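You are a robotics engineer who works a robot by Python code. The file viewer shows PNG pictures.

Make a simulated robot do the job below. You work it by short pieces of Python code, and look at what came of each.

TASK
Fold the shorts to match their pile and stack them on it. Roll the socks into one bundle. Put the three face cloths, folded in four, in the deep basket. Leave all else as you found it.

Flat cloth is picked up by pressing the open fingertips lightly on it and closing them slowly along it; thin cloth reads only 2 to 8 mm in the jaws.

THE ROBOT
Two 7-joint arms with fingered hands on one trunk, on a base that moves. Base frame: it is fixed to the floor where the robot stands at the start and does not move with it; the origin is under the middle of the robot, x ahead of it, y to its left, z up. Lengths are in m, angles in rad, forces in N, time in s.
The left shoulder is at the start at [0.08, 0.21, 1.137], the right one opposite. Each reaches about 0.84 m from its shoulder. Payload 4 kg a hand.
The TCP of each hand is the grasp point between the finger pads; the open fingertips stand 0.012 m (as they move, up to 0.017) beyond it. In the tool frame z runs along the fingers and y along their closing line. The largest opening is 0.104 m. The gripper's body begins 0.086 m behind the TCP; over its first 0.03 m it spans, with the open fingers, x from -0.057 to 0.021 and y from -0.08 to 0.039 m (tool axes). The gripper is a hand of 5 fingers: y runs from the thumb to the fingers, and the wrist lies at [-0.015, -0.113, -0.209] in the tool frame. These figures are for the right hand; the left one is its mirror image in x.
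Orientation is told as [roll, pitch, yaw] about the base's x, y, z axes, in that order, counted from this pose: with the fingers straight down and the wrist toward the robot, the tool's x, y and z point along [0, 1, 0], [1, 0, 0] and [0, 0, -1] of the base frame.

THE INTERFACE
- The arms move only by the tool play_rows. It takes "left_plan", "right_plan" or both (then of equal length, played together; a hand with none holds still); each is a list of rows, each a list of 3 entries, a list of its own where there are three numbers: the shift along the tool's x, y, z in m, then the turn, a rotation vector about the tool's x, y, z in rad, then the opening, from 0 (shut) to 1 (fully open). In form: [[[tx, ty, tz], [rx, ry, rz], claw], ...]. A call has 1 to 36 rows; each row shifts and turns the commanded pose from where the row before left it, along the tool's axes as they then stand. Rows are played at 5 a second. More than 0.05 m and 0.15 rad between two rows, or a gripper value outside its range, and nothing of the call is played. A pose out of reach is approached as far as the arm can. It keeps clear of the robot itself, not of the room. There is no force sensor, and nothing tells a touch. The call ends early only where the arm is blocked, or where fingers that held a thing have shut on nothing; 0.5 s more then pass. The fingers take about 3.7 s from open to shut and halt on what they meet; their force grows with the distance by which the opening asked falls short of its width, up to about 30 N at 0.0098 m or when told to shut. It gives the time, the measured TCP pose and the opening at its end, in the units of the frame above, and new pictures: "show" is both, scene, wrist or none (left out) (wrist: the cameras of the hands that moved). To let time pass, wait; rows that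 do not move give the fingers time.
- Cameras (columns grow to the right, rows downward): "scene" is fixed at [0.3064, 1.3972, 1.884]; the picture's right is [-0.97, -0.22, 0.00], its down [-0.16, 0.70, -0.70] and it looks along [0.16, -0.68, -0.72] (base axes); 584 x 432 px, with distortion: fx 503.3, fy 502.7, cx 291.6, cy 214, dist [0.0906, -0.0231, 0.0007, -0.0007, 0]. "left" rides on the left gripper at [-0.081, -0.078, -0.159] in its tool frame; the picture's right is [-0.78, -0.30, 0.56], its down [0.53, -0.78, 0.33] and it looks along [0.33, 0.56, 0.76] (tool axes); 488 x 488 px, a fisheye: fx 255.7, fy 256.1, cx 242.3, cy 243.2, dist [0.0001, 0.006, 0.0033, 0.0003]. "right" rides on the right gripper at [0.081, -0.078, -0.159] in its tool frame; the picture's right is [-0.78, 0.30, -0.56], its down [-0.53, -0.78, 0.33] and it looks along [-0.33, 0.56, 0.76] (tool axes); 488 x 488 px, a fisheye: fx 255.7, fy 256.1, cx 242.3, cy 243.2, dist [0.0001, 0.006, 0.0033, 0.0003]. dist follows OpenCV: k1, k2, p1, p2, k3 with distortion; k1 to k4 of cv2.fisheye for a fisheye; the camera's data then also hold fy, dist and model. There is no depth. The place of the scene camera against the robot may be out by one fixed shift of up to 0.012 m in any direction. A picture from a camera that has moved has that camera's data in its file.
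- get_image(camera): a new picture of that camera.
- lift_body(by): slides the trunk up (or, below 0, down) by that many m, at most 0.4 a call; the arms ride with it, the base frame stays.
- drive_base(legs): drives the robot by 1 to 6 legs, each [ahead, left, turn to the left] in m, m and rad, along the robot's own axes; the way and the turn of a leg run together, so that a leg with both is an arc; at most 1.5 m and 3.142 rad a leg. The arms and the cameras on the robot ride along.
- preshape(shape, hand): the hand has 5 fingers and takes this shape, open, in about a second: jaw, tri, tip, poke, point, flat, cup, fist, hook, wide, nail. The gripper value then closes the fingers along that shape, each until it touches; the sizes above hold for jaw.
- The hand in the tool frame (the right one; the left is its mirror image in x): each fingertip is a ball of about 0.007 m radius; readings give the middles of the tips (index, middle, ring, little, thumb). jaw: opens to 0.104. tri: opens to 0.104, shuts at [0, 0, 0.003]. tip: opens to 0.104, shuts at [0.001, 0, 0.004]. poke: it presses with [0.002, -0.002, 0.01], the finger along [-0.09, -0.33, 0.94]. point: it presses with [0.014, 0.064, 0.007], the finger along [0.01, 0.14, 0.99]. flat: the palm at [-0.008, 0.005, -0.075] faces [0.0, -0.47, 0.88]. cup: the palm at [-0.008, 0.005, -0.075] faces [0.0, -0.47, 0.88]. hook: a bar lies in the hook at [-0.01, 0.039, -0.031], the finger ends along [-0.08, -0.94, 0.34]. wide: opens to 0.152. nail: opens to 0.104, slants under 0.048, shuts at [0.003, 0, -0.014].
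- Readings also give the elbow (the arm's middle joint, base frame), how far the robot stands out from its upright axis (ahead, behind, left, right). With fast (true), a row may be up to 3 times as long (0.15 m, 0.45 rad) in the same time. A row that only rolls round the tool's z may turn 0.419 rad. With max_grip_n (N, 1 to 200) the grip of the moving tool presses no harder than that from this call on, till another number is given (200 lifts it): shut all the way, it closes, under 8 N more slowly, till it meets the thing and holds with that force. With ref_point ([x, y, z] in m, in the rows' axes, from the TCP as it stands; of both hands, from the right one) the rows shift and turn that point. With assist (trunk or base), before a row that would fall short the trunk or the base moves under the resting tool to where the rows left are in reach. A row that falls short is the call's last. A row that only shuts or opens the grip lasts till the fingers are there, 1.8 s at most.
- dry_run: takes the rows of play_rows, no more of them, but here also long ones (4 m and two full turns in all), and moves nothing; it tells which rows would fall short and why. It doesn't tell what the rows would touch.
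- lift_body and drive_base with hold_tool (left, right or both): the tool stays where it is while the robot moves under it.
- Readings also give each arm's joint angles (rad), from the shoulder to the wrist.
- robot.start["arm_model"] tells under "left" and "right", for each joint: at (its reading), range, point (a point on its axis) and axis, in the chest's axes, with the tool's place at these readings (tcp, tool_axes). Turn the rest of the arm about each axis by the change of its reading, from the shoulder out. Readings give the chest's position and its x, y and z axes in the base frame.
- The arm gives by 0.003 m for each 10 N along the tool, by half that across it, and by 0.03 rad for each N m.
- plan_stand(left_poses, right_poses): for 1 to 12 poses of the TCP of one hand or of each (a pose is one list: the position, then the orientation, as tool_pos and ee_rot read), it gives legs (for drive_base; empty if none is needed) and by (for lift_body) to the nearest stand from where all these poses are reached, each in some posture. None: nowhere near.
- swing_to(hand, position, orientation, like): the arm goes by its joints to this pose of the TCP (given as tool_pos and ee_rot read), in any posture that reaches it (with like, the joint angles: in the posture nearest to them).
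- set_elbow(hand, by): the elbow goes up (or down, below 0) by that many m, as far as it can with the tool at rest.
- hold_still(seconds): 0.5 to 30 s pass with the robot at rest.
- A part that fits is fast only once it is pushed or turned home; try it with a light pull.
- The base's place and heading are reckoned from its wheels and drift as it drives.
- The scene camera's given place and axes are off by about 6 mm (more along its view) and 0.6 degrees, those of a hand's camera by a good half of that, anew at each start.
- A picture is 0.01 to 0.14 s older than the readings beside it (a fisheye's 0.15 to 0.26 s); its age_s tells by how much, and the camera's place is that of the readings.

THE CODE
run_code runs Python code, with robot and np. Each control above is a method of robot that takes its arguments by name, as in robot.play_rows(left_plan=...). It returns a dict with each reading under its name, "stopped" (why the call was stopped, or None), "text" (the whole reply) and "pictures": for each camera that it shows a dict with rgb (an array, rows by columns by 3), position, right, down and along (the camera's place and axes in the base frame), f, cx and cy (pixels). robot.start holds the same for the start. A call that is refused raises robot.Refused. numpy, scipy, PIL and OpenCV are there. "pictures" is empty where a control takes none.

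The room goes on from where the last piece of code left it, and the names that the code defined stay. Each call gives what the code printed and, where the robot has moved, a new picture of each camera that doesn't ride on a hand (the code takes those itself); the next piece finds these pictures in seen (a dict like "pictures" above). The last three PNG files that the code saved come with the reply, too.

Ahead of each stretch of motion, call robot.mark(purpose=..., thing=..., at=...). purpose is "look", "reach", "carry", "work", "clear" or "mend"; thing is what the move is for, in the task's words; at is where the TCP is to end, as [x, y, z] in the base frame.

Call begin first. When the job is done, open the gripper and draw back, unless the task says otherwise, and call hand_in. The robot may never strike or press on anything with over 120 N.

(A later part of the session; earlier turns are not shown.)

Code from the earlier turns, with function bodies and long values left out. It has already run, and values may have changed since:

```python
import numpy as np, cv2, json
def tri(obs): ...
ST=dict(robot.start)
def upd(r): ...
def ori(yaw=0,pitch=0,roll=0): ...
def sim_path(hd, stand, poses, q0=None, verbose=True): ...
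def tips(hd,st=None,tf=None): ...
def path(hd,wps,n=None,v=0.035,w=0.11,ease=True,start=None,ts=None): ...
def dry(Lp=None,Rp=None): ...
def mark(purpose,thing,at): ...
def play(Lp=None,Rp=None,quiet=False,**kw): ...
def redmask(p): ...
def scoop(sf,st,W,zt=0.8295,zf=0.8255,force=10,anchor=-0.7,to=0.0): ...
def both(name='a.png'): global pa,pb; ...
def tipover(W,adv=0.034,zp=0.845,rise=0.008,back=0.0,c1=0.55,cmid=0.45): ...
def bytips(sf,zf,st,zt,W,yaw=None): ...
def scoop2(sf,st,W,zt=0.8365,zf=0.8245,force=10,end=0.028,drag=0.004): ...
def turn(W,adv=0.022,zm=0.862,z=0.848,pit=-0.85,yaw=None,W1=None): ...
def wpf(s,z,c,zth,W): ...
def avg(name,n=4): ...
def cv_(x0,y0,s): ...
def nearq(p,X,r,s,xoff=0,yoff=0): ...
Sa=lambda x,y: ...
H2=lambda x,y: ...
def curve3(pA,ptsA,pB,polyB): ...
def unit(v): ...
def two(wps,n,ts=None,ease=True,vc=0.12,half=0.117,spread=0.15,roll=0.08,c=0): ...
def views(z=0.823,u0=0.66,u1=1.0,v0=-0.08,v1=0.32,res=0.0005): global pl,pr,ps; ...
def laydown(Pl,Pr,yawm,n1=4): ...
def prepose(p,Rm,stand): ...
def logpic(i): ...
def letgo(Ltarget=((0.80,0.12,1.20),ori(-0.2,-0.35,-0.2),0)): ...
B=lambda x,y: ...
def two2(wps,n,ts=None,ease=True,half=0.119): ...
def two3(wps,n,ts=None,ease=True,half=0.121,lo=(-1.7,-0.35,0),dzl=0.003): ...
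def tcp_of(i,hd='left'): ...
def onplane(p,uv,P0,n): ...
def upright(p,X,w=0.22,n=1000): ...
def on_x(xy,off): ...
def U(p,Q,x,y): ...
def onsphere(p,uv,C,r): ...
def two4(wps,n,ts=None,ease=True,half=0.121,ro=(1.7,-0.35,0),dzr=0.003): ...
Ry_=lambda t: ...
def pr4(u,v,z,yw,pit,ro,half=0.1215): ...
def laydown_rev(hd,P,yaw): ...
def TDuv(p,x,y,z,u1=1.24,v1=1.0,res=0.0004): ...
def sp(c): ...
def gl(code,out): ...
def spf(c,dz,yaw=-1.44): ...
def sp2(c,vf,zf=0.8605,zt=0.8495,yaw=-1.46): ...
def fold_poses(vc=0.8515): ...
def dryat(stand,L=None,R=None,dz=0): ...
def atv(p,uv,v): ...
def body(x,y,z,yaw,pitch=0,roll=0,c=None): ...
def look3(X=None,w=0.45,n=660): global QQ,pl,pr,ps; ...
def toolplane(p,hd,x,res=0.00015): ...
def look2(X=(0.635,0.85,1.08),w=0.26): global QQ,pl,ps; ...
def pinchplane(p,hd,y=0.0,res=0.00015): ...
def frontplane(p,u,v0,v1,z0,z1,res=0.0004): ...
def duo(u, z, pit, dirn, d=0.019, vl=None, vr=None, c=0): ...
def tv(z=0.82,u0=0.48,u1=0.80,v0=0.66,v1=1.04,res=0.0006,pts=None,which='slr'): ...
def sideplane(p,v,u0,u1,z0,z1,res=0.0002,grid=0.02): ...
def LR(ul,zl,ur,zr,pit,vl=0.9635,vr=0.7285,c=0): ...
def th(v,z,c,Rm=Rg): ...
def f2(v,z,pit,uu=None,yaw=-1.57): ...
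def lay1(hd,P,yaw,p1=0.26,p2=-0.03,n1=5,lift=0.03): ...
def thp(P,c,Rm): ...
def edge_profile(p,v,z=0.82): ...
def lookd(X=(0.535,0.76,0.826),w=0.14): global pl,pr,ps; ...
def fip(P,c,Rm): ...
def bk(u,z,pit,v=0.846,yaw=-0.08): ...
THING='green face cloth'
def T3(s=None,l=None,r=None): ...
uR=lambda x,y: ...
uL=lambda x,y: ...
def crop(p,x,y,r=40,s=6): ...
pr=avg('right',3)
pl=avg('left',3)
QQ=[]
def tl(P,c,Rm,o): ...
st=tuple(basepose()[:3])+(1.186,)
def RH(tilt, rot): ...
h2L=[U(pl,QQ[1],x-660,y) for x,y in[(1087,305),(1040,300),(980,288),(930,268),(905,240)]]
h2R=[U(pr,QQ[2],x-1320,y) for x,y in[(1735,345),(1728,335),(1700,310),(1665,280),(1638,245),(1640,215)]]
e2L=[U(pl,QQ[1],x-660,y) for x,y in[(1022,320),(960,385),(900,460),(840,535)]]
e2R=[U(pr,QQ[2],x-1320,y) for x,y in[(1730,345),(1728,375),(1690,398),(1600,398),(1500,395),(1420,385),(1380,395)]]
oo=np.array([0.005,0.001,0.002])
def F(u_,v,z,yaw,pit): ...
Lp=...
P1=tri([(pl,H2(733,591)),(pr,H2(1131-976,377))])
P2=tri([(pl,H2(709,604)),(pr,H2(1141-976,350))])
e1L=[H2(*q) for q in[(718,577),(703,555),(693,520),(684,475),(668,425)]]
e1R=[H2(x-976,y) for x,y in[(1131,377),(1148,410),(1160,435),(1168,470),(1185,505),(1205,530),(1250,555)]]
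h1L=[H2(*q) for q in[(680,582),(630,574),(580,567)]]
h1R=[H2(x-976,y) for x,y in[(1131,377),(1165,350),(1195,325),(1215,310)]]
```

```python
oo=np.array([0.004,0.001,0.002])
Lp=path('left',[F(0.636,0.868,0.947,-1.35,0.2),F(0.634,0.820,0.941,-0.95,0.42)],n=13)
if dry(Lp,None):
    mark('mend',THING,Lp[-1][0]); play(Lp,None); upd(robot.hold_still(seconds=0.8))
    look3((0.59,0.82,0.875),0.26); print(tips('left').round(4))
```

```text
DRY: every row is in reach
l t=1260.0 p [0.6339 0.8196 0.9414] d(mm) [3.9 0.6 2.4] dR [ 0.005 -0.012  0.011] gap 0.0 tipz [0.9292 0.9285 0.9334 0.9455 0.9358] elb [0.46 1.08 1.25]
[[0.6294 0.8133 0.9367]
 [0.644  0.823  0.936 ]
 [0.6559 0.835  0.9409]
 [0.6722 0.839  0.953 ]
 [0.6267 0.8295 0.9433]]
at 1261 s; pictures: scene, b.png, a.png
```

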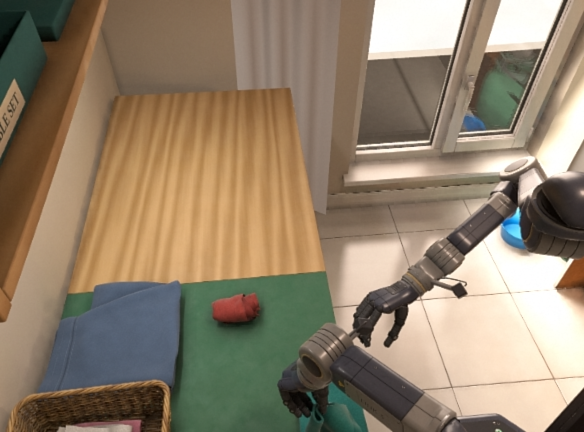

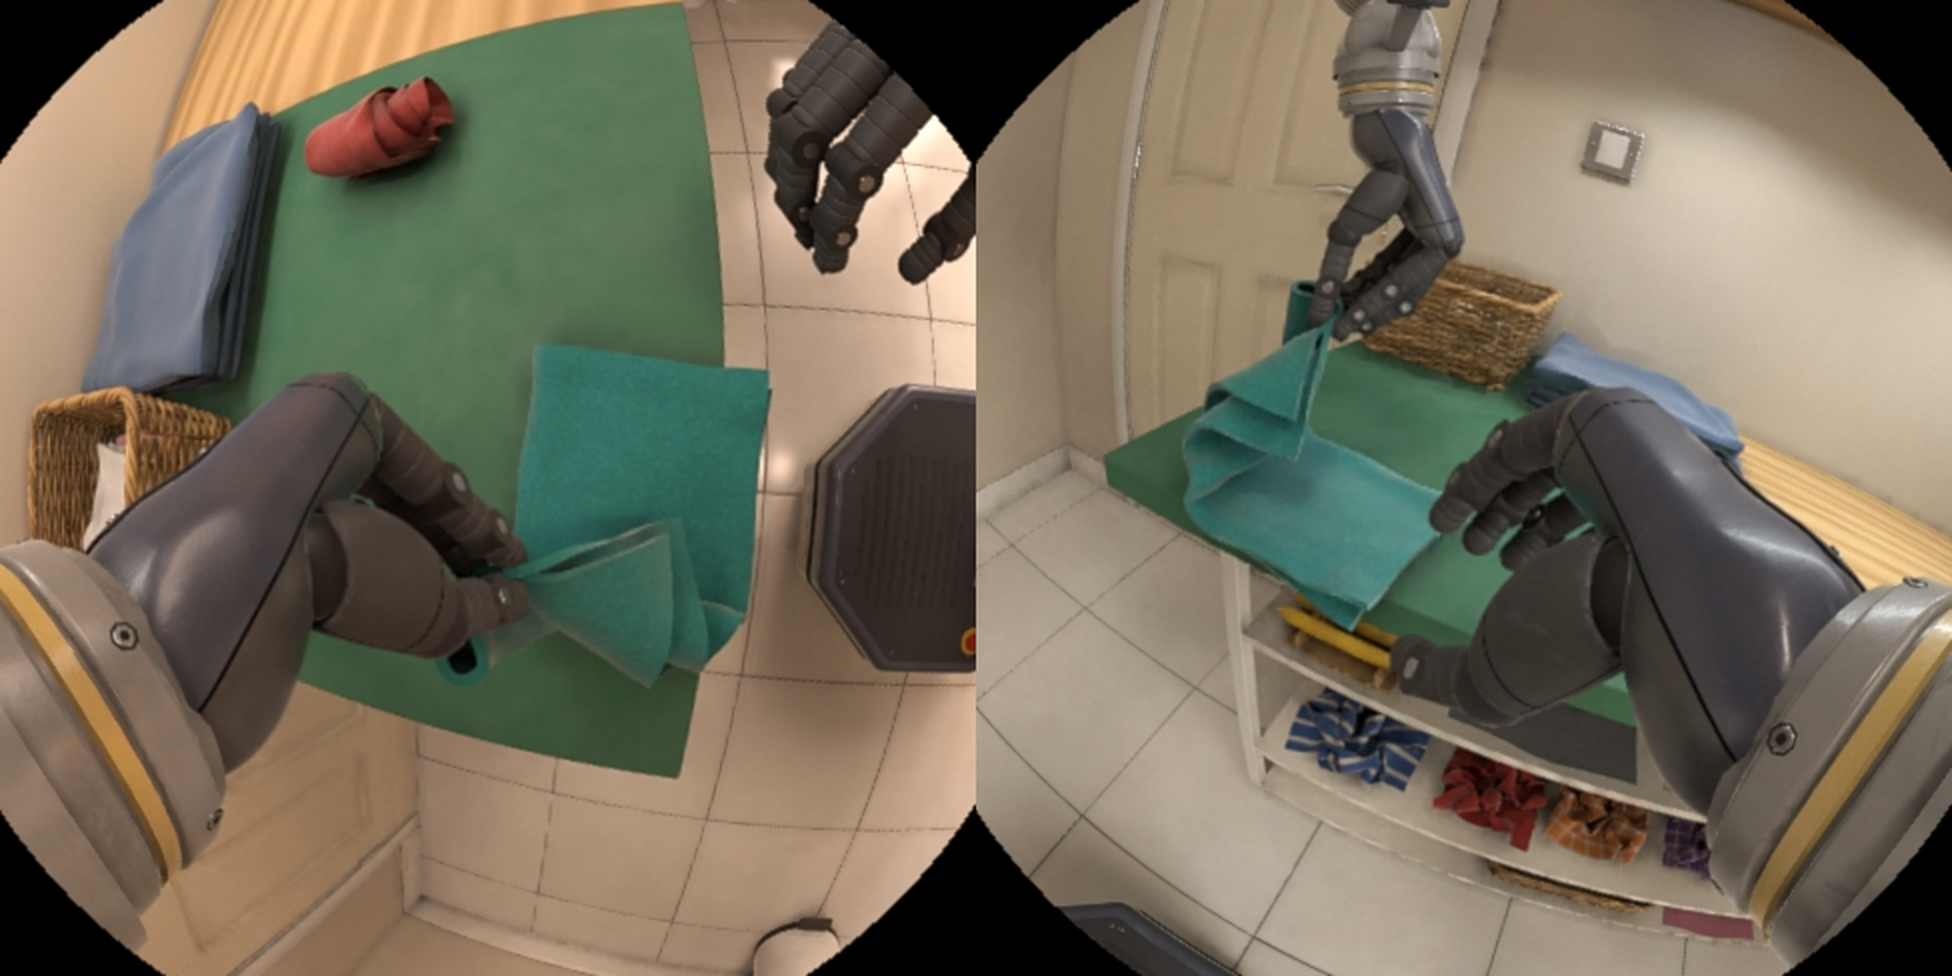

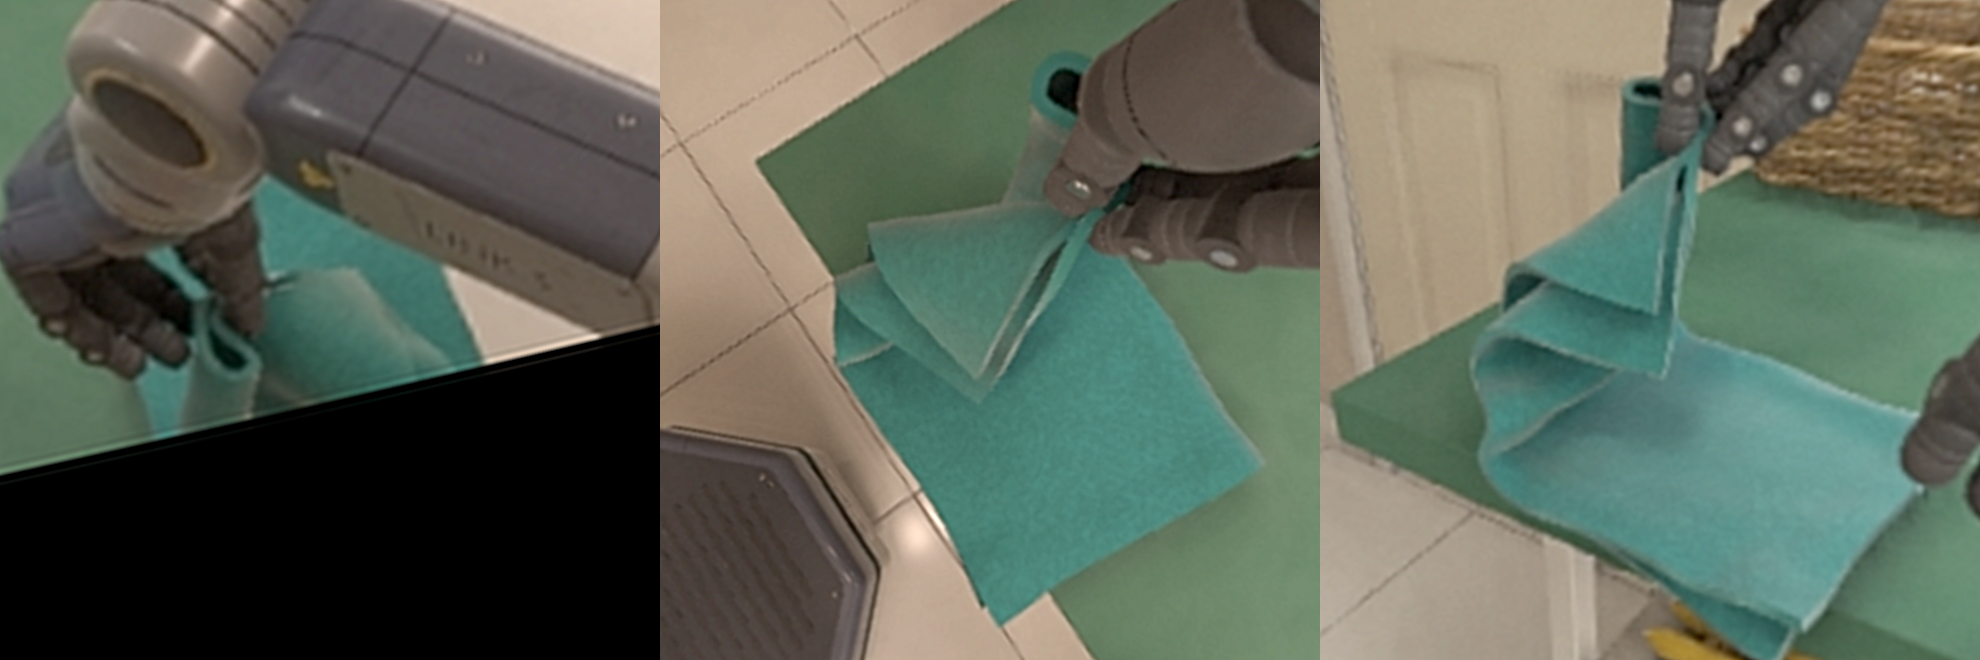

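```python
print('P2',T3(None,(981,373),(1657,313)),'P1',T3(None,(981,402),(1665,377)))
print('P2 bend',T3(None,(872,226),(1520,263)),'P1 bend',T3(None,(838,283),(1485,335)))
print('S fwd',T3(None,(893,343),(1618,372)),'S back',T3(None,(838,360),(1483,455)))
print('conv',T3(None,(1065,245),(1686,170)))
h2L=[U(pl,QQ[1],x-660,y) for x,y in[(1005,328),(1030,285)]]; h2R=[U(pr,QQ[2],x-1320,y) for x,y in[(1657,313),(1665,250),(1675,190),(1690,150)]]
curve3(pl,h2L,pr,h2R)
e2L=[U(pl,QQ[1],x-660,y) for x,y in[(950,340),(910,305),(885,270)]]; e2R=[U(pr,QQ[2],x-1320,y) for x,y in[(1657,313),(1600,293),(1560,280),(1520,263)]]
curve3(pl,e2L,pr,e2R); print(pl['position'])
```

```text
P2 (array([0.576 , 0.8067, 0.8918]), [0.0008, 0.0008]) P1 (array([0.5709, 0.7998, 0.8695]), [0.0008, 0.0008])
P2 bend (array([0.5743, 0.8727, 0.8972]), [0.0009, 0.0009]) P1 bend (array([0.5507, 0.8705, 0.8754]), [0.0003, 0.0003])
S fwd (array([0.5608, 0.8283, 0.8704]), [0.0112, 0.0112]) S back (array([0.5293, 0.8549, 0.8374]), [0.0013, 0.0013])
conv (array([0.6172, 0.8201, 0.9328]), [0.0009, 0.0009])
[0.5878 0.8088 0.9303] 0.0 134
[0.6013 0.815  0.9331] 0.0 159
[0.5738 0.8221 0.8938] 0.0 52
[0.5689 0.8402 0.8976] 0.0 120
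[0.5686 0.8558 0.8991] 0.0001 168
[0.5624 0.78   1.1169]
at 1261 s; pictures: none, as the robot has not moved
```

```python
Lp=path('left',[F(0.633,0.785,0.925,-0.95,0.43),F(0.632,0.760,0.902,-1.0,0.42)],n=8)
if dry(Lp,None):
    mark('mend',THING,Lp[-1][0]); play(Lp,None); upd(robot.hold_still(seconds=0.6))
    look3((0.58,0.78,0.86),0.24); print(tips('left').round(4))
```

```text
DRY: every row is in reach
l t=1263.0 p [0.6332 0.7598 0.9018] d(mm) [5.2 0.8 1.8] dR [ 0.007 -0.009  0.015] gap 0.0 tipz [0.8896 0.8889 0.8938 0.9058 0.8963] elb [0.46 1.02 1.21]
[[0.6286 0.7543 0.8968]
 [0.6436 0.7633 0.8961]
 [0.656  0.7749 0.901 ]
 [0.6725 0.7781 0.913 ]
 [0.6258 0.7697 0.9035]]
at 1264 s; pictures: scene, b.png, a.png
```

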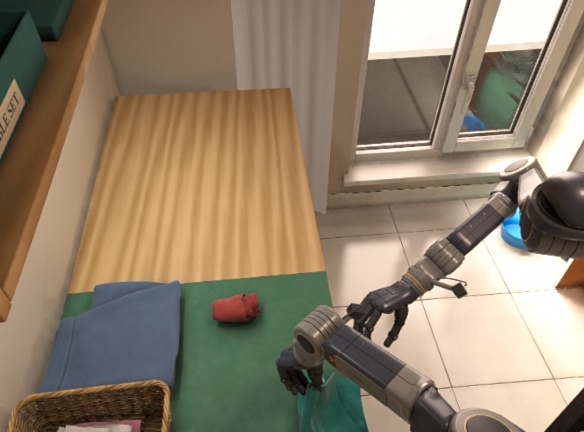

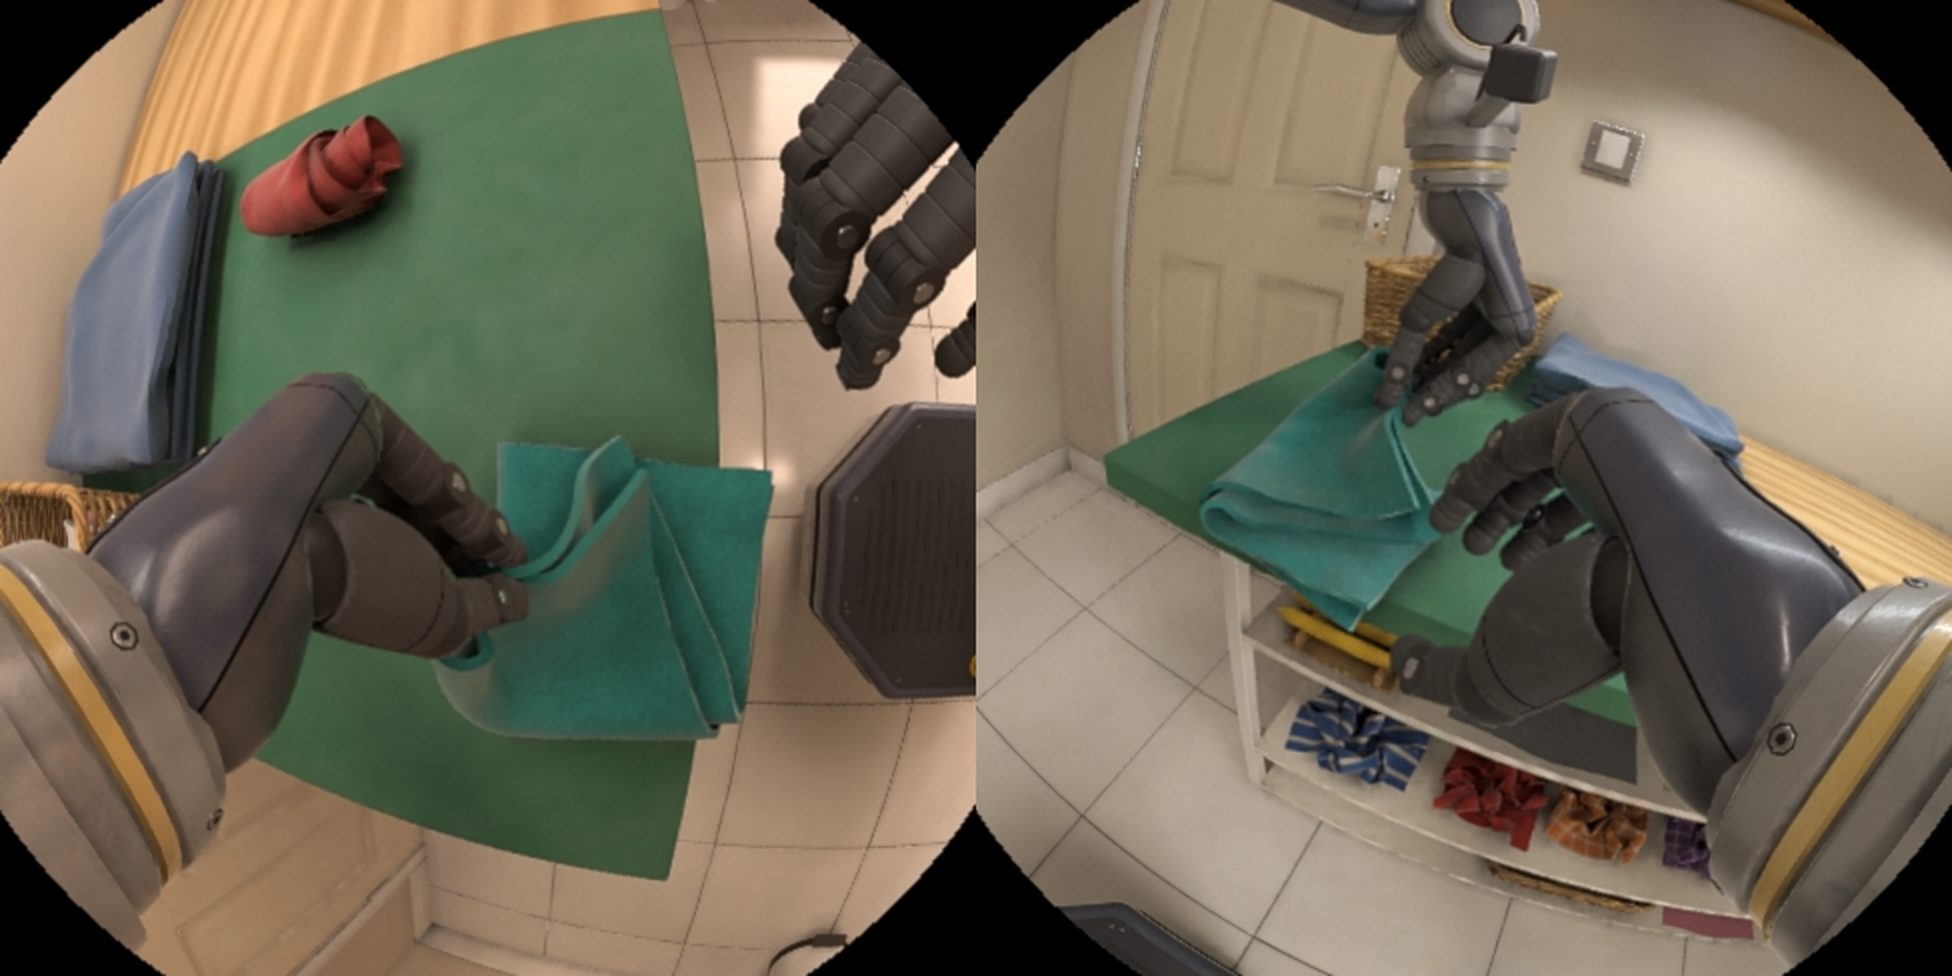

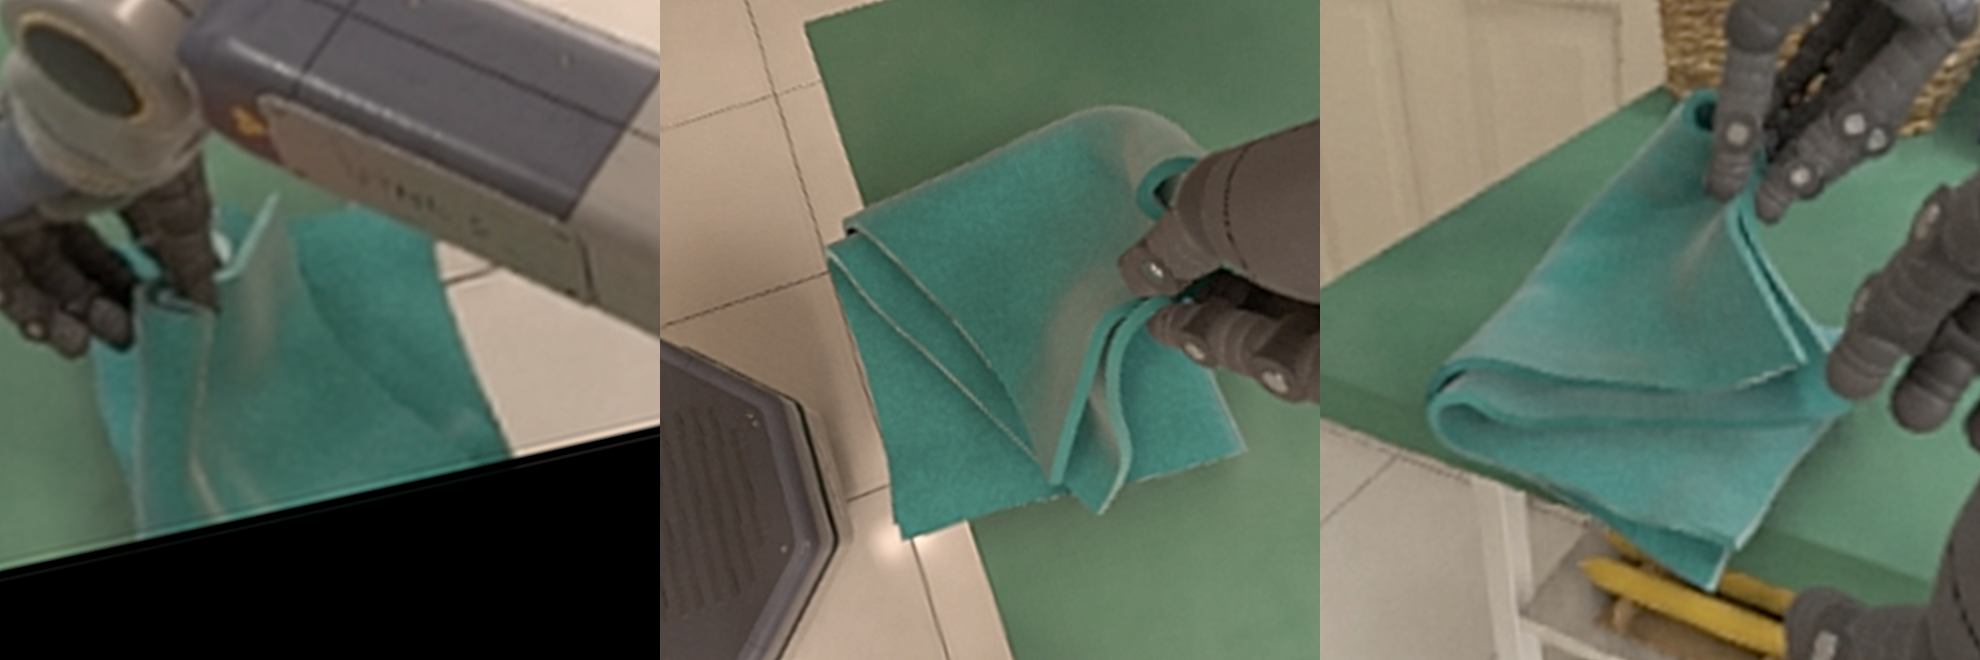

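```python
tv(0.84,0.50,0.70,0.68,0.90,res=0.0003,which='l')
print('P2',T3((275,195),(1055,485),(1803,365)))
print('fold near P2',T3(None,(848,220),(1432,385)),'P1',T3(None,(828,248),(1432,410)))
e1L=[U(pl,QQ[1],x-660,y) for x,y in[(1102,513),(1070,487),(1030,452),(970,395),(900,332)]]
e1R=[U(pr,QQ[2],x-1320,y) for x,y in[(1870,385),(1850,405),(1800,418),(1700,422),(1600,420),(1520,418),(1470,402)]]
print('edge1'); curve3(pl,e1L,pr,e1R)
e2L=[U(pl,QQ[1],x-660,y) for x,y in[(1030,440),(1000,385),(960,330),(900,270)]]
e2R=[U(pr,QQ[2],x-1320,y) for x,y in[(1803,365),(1750,385),(1690,390),(1600,380),(1520,368),(1460,360)]]
print('edge2'); curve3(pl,e2L,pr,e2R)
h2L=[U(pl,QQ[1],x-660,y) for x,y in[(1070,420),(1090,360),(1115,320)]]; h2R=[U(pr,QQ[2],x-1320,y) for x,y in[(1803,360),(1780,310),(1750,260),(1730,225),(1735,205)]]
print('hem2'); curve3(pl,h2L,pr,h2R)
h1L=[U(pl,QQ[1],x-660,y) for x,y in[(1125,465),(1115,400),(1120,345)]]; h1R=[U(pr,QQ[2],x-1320,y) for x,y in[(1850,370),(1825,345),(1790,300),(1760,255),(1745,215)]]
print('hem1'); curve3(pl,h1L,pr,h1R)
```

```text
P2 (array([0.5821, 0.7219, 0.8617]), [0.0006, 0.0012, 0.0008])
fold near P2 (array([0.5408, 0.8516, 0.8367]), [0.0004, 0.0004]) P1 (array([0.5294, 0.8424, 0.8359]), [0.0004, 0.0004])
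edge1
[0.5976 0.7061 0.8426] 0.0001 9
[0.5907 0.7183 0.8361] 0.0001 30
[0.5811 0.7353 0.8342] 0.0003 56
[0.5662 0.7642 0.8333] 0.0 100
[0.5475 0.7975 0.8354] 0.0001 152
edge2
[0.5812 0.7388 0.849 ] 0.0001 29
[0.5783 0.763  0.8399] 0.0001 67
[0.5705 0.789  0.8399] 0.0001 109
[0.5554 0.8189 0.8456] 0.0002 162
hem2
[0.593  0.7388 0.8775] 0.0001 78
[0.6044 0.7537 0.8859] 0.0 137
[0.6166 0.7633 0.8865] 0.0001 164
hem1
[0.6104 0.7193 0.8499] 0.0001 23
[0.6108 0.7405 0.8707] 0.0001 107
[0.615  0.755  0.8867] 0.0 171
at 1264 s; pictures: a.png
```

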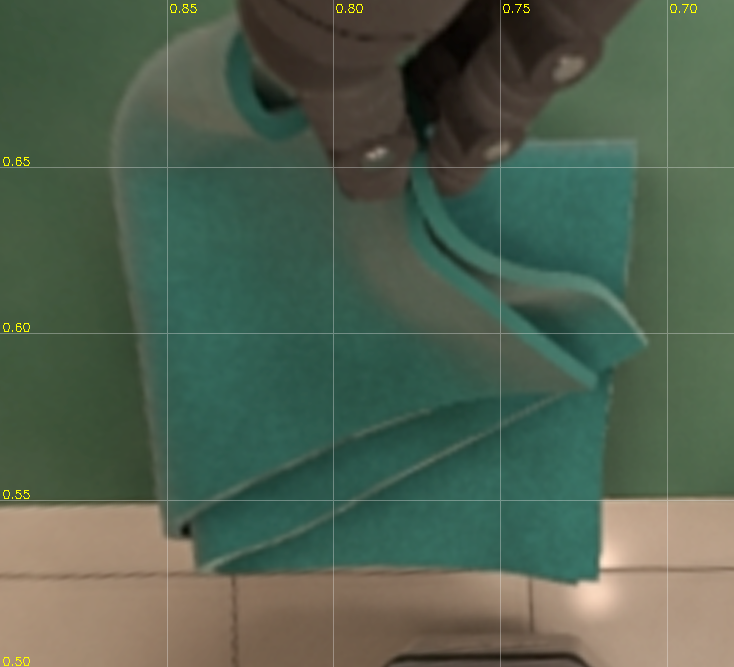

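```python
Lp=path('left',[F(0.633,0.788,0.926,-1.05,0.42),F(0.634,0.824,0.942,-1.1,0.42)],n=14)
Rp=path('right',[((0.505,0.81,0.893),ori(0.1,-1.3,0),0.5)],n=14)
sim_path('right',st,[p[:2] for p in Rp[3::5]])
if dry(Lp,Rp):
    mark('mend',THING,Rp[-1][0]); play(Lp,Rp); upd(robot.hold_still(seconds=0.6))
    look3((0.58,0.81,0.885),0.2); print(tips('right').round(4))
```

```text
right [0.49  0.71  0.902] err 0.000 0.00 q [ 1.83  0.98 -2.5   2.18 -0.98 -0.39  1.94] elbow [0.09 0.38 1.03]
right [0.499 0.768 0.897] err 0.030 0.06 q [ 1.06  0.8  -2.54  1.93 -1.36 -1.39  2.03] elbow [0.27 0.43 0.99]
right [0.505 0.81  0.893] err 0.000 0.00 q [ 0.86  0.58 -2.47  1.6  -1.58 -1.61  2.  ] elbow [0.28 0.49 0.94]
DRY: right hand would fall short: row 5, 6, 7, 8, 9, 10, 11, 12, 13 (row 5: joint 1, 3 at its end (1 is at the shoulder); short by 0.003 m and 0.017 rad; another posture of the arm reaches the last pose; with assist the robot looks for a place from which the rows are in reach)
at 1264 s; pictures: scene
```

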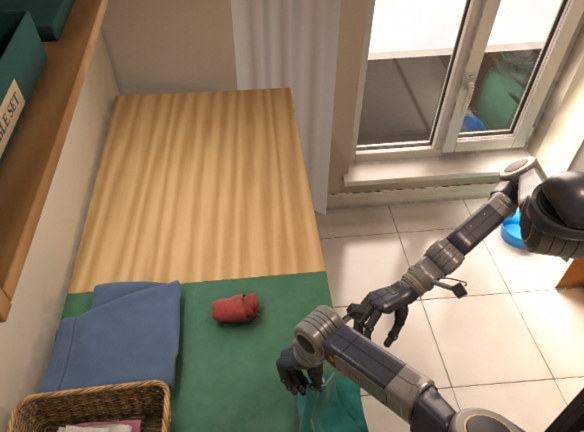

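```python
print(np.round(ST['right_joint angles'],2))
def seqR(yaw,pit,rl,via):
    R1=ori(yaw,pit,rl)
    return path('right',via+[((0.515,0.805,0.897),R1,0.5),((0.59,0.825,0.895),R1,0),((0.555,0.80,0.90),R1,0),((0.545,0.74,0.852),ori(yaw,max(pit,-1.0),0),0),((0.50,0.73,0.86),ori(yaw,max(pit,-1.0),0),0.3)],n=36)
for yaw,pit,rl in[(0.1,-1.1,0),(0.4,-1.1,0),(0.4,-1.3,0),(0.1,-0.9,0),(0.1,-1.3,0)]:
    for via in ([],[((0.515,0.78,0.92),ori(0.3,-0.5,0.1),0.5)]):
        print(yaw,pit,len(via),end=' '); dry(None,seqR(yaw,pit,rl,via))
```

```text
[ 1.87  1.11 -2.26  2.18  0.49 -0.17  0.79]
0.1 -1.1 0 DRY: right hand would fall short: row 9, 11, 12, 13, 14, 15, 16, 17, 18, 34 (row 9: joint 1, 3 at its end (1 is at the shoulder); short by 0.006 m and 0.035 rad; another posture of the arm reaches the last pose; with assist the robot looks for a place from which the rows are in reach)
0.1 -1.1 1 DRY: right hand would fall short: row 32, 33, 34, 35 (row 32: joint 3 at its end (1 is at the shoulder); short by 0.012 m and 0.0 rad; another posture of the arm reaches the last pose; with assist the robot looks for a place from which the rows are in reach)
0.4 -1.1 0 DRY: right hand would fall short: row 11, 12, 13, 14, 16, 33, 34, 36 (row 11: joint 3 at its end (1 is at the shoulder); short by 0.007 m and 0.035 rad; another posture of the arm reaches the last pose; with assist the robot looks for a place from which the rows are in reach)
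0.4 -1.1 1 DRY: right hand would fall short: row 32, 33, 34, 35 (row 32: joint 3 at its end (1 is at the shoulder); short by 0.005 m and 0.0 rad; another posture of the arm reaches the last pose; with assist the robot looks for a place from which the rows are in reach)
0.4 -1.3 0 DRY: right hand would fall short: row 10, 11, 12, 13, 14, 15, 16, 17, 18 (row 10: joint 1, 3 at its end (1 is at the shoulder); short by 0.01 m and 0.07 rad; another posture of the arm reaches the last pose; with assist the robot looks for a place from which the rows are in reach)
0.4 -1.3 1 DRY: right hand would fall short: row 33, 34, 35 (row 33: joint 3 at its end (1 is at the shoulder); short by 0.015 m and 0.0 rad; another posture of the arm reaches the last pose; with assist the robot looks for a place from which the rows are in reach)
0.1 -0.9 0 DRY: right hand would fall short: row 32, 33, 34, 35 (row 32: joint 3 at its end (1 is at the shoulder); short by 0.01 m and 0.0 rad; another posture of the arm reaches the last pose; with assist the robot looks for a place from which the rows are in reach)
0.1 -0.9 1 DRY: right hand would fall short: row 32, 33, 34, 35 (row 32: joint 3 at its end (1 is at the shoulder); short by 0.008 m and 0.0 rad; another posture of the arm reaches the last pose; with assist the robot looks for a place from which the rows are in reach)
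0.1 -1.3 0 DRY: right hand would fall short: row 9, 10, 11, 12, 13, 14, 15, 16, 17, 18, 19 (row 9: joint 1, 3 at its end (1 is at the shoulder); short by 0.009 m and 0.07 rad; another posture of the arm reaches the last pose; with assist the robot looks for a place from which the rows are in reach)
0.1 -1.3 1 DRY: right hand would fall short: row 32, 33, 34, 35 (row 32: joint 3 at its end (1 is at the shoulder); short by 0.009 m and 0.0 rad; another posture of the arm reaches the last pose; with assist the robot looks for a place from which the rows are in reach)
at 1264 s; pictures: scene
```

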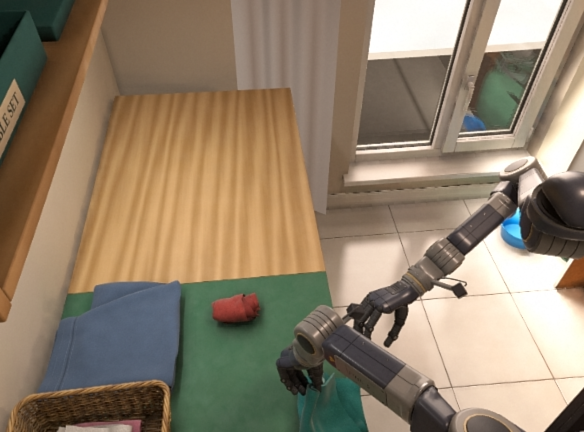

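```python
via=[((0.515,0.78,0.92),ori(0.3,-0.5,0.1),0.5)]
def seqR(R1,R2):
    return path('right',via+[((0.515,0.805,0.897),R1,0.5),((0.59,0.825,0.895),R1,0),((0.555,0.80,0.90),R1,0),((0.545,0.74,0.855),R2,0),((0.515,0.73,0.865),R2,0.3)],n=36)
for R1,R2,nm in[(ori(0.2,-1.2),ori(0.2,-0.7),'a'),(ori(0.2,-1.2),ori(0.6,-0.8),'b'),(ori(0.2,-1.2),ori(0.2,-0.9,0.4),'c'),(ori(0.2,-1.2),ori(0.2,-0.9,-0.4),'d'),(ori(0.2,-1.2),ori(0.5,-0.6),'e')]:
    print(nm,end=' '); dry(None,seqR(R1,R2))
```

```text
a DRY: every row is in reach
b DRY: every row is in reach
c DRY: every row is in reach
d DRY: every row is in reach
e DRY: every row is in reach
at 1264 s; pictures: scene
```

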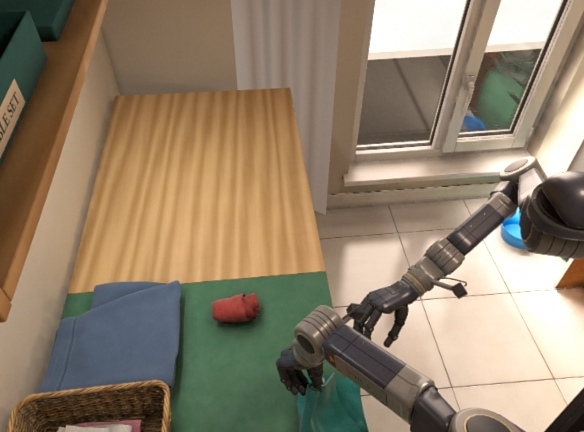

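```python
Lp=path('left',[F(0.633,0.788,0.926,-1.05,0.42),F(0.634,0.824,0.942,-1.1,0.42)],n=18)
Rp=path('right',[((0.505,0.775,0.915),ori(0.3,-0.5,0.1),0.5),((0.515,0.805,0.893),ori(0.2,-1.2),0.5)],n=18)
if dry(Lp,Rp):
    mark('mend',THING,Rp[-1][0]); play(Lp,Rp); upd(robot.hold_still(seconds=0.6))
    look3((0.58,0.81,0.885),0.2); print(tips('right').round(4))
```

```text
DRY: every row is in reach
l t=1267.5 p [0.6339 0.8234 0.9429] d(mm) [3.9 0.4 2.9] dR [ 0.008 -0.006  0.013] gap 0.0 tipz [0.9307 0.9299 0.9348 0.9468 0.9374] elb [0.46 1.08 1.24]
r t=1267.5 p [0.513  0.8047 0.8933] d(mm) [-2.  -0.3  0.3] dR [0.001 0.001 0.011] gap 0.0505 tipz [0.9152 0.9141 0.9169 0.9234 0.8538] elb [0.23 0.46 0.95]
[[0.5277 0.8137 0.922 ]
 [0.531  0.7977 0.9209]
 [0.5301 0.7799 0.9237]
 [0.5227 0.7628 0.9303]
 [0.5037 0.8022 0.8606]]
at 1268 s; pictures: scene, b.png, a.png
```

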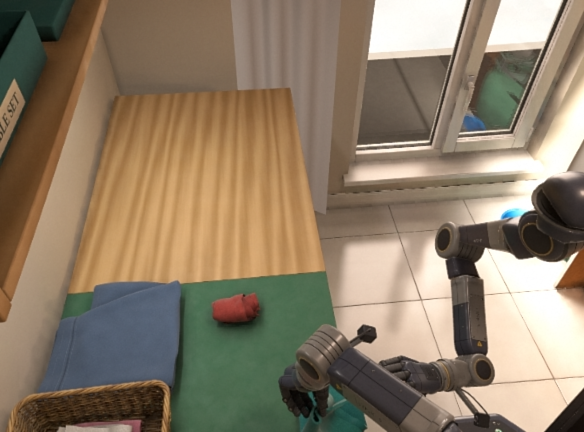

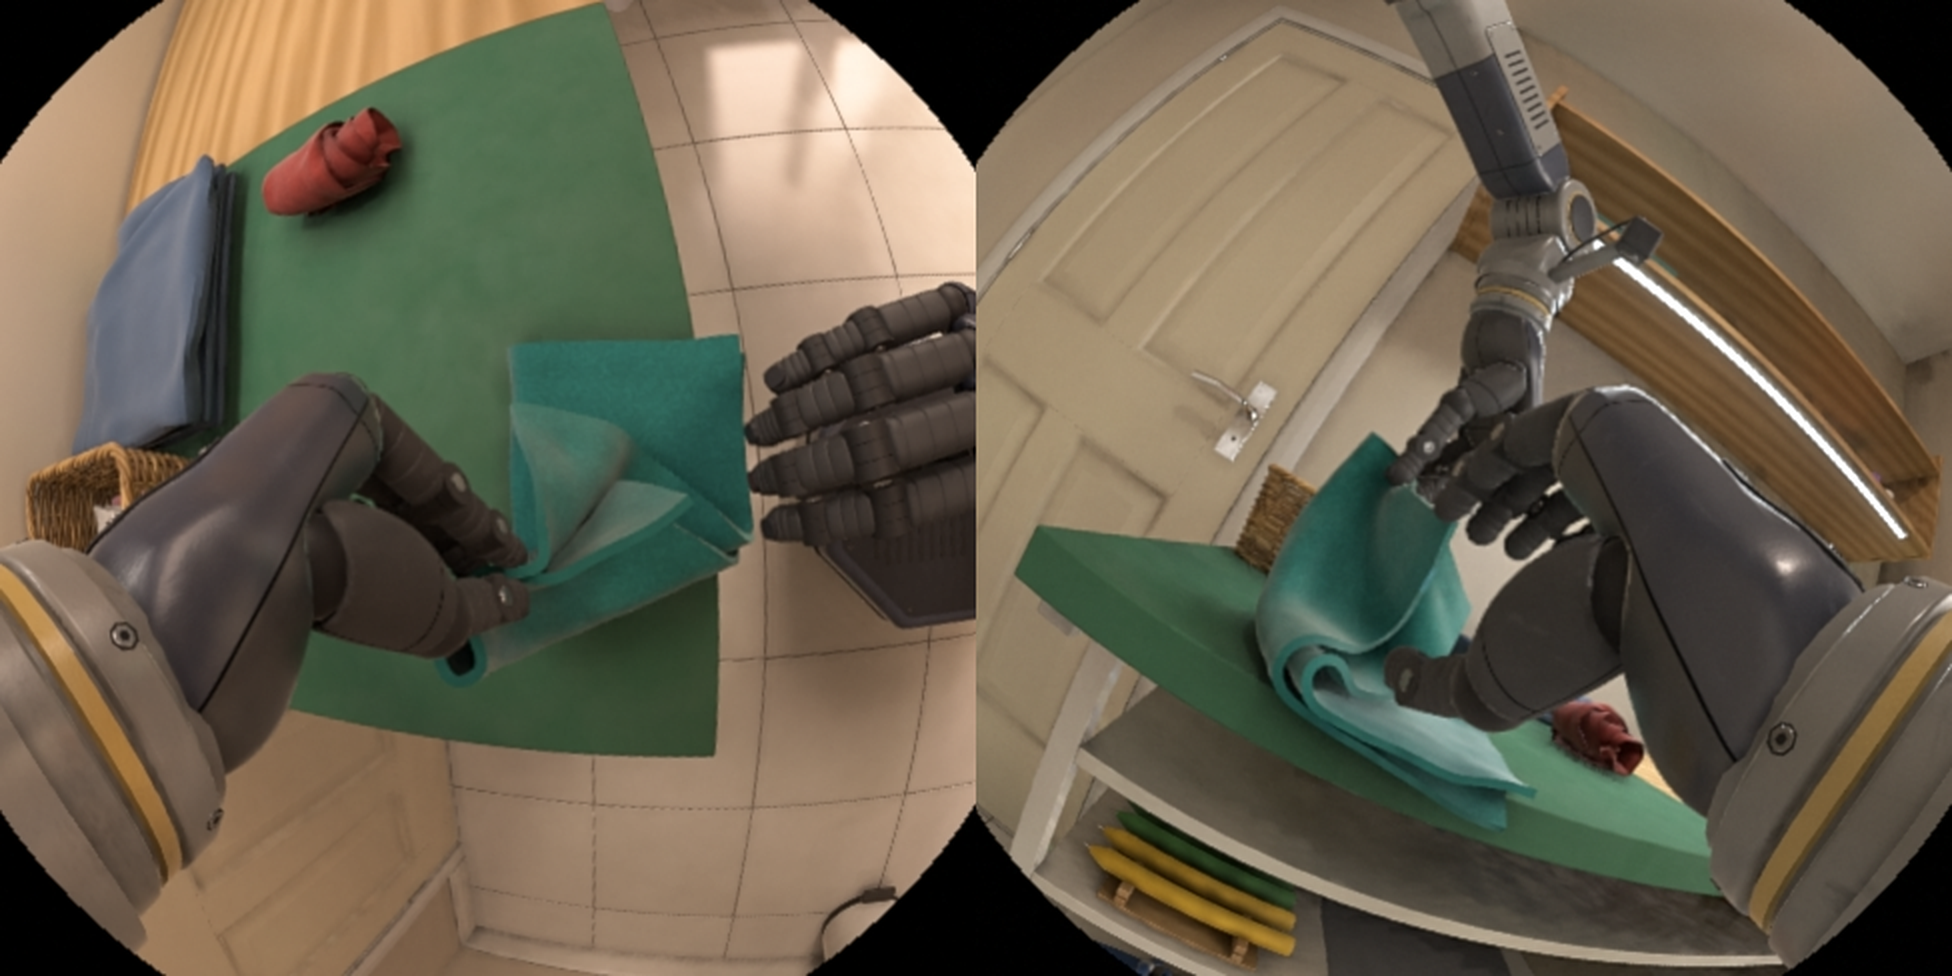

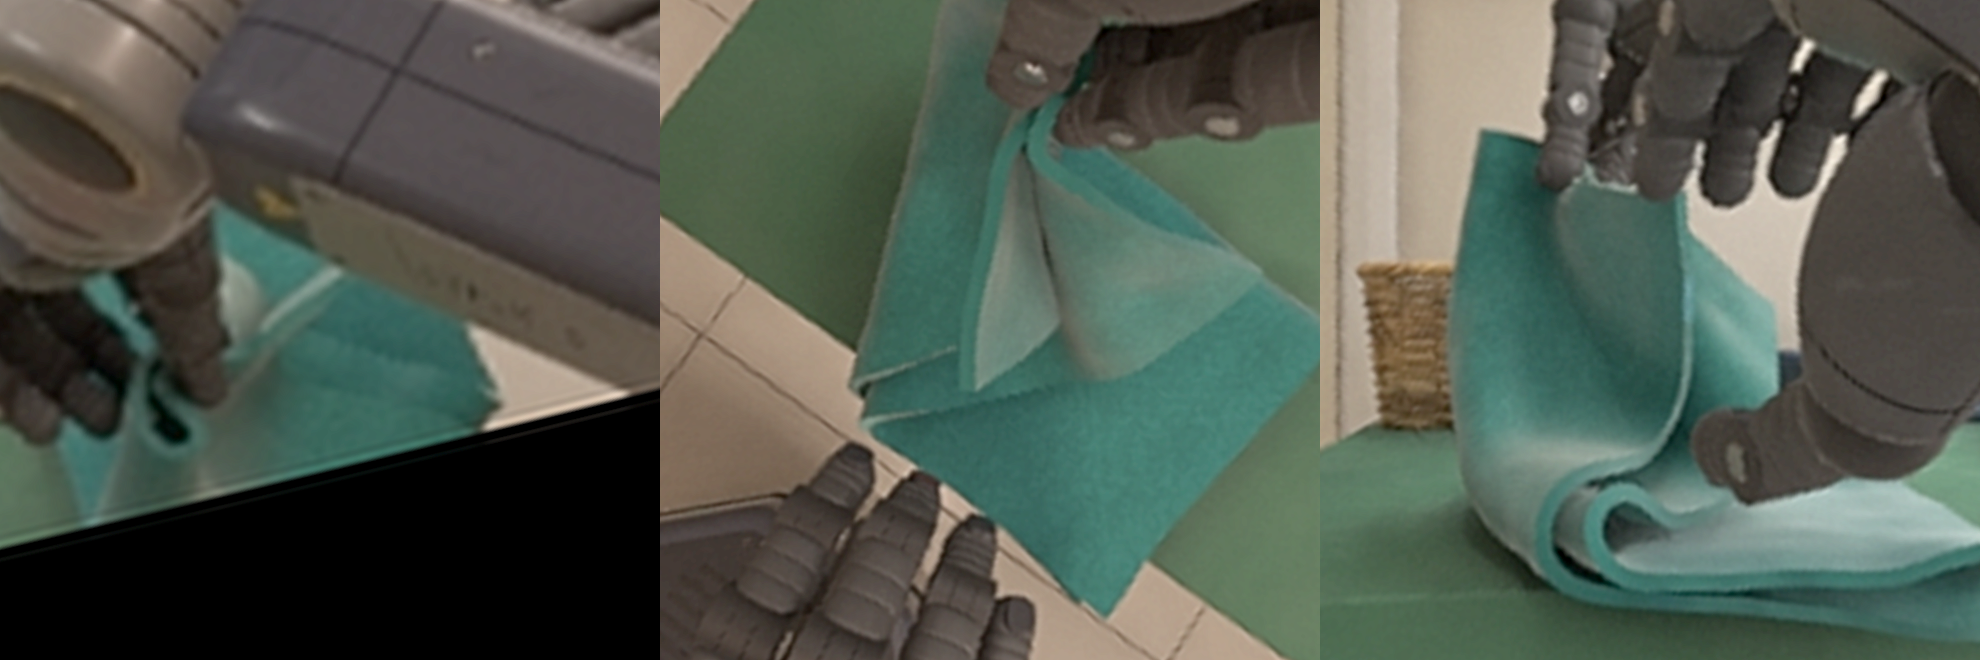

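```python
oo=np.array([0.004,0.001,0.002])
Lp=path('left',[F(0.635,0.868,0.947,-1.65,0.12),F(0.636,0.915,0.933,-1.9,-0.1)],n=11)
if dry(Lp,None):
    mark('mend',THING,Lp[-1][0]); play(Lp,None); upd(robot.hold_still(seconds=0.6))
    look3((0.59,0.90,0.885),0.24)
```

```text
DRY: every row is in reach
l t=1270.8 p [0.6345 0.9152 0.9338] d(mm) [2.5 1.2 2.8] dR [ 0.008 -0.012  0.011] gap 0.0 tipz [0.9221 0.923  0.9259 0.9396 0.9216] elb [0.43 1.19 1.15]
at 1271 s; pictures: scene, b.png, a.png
```

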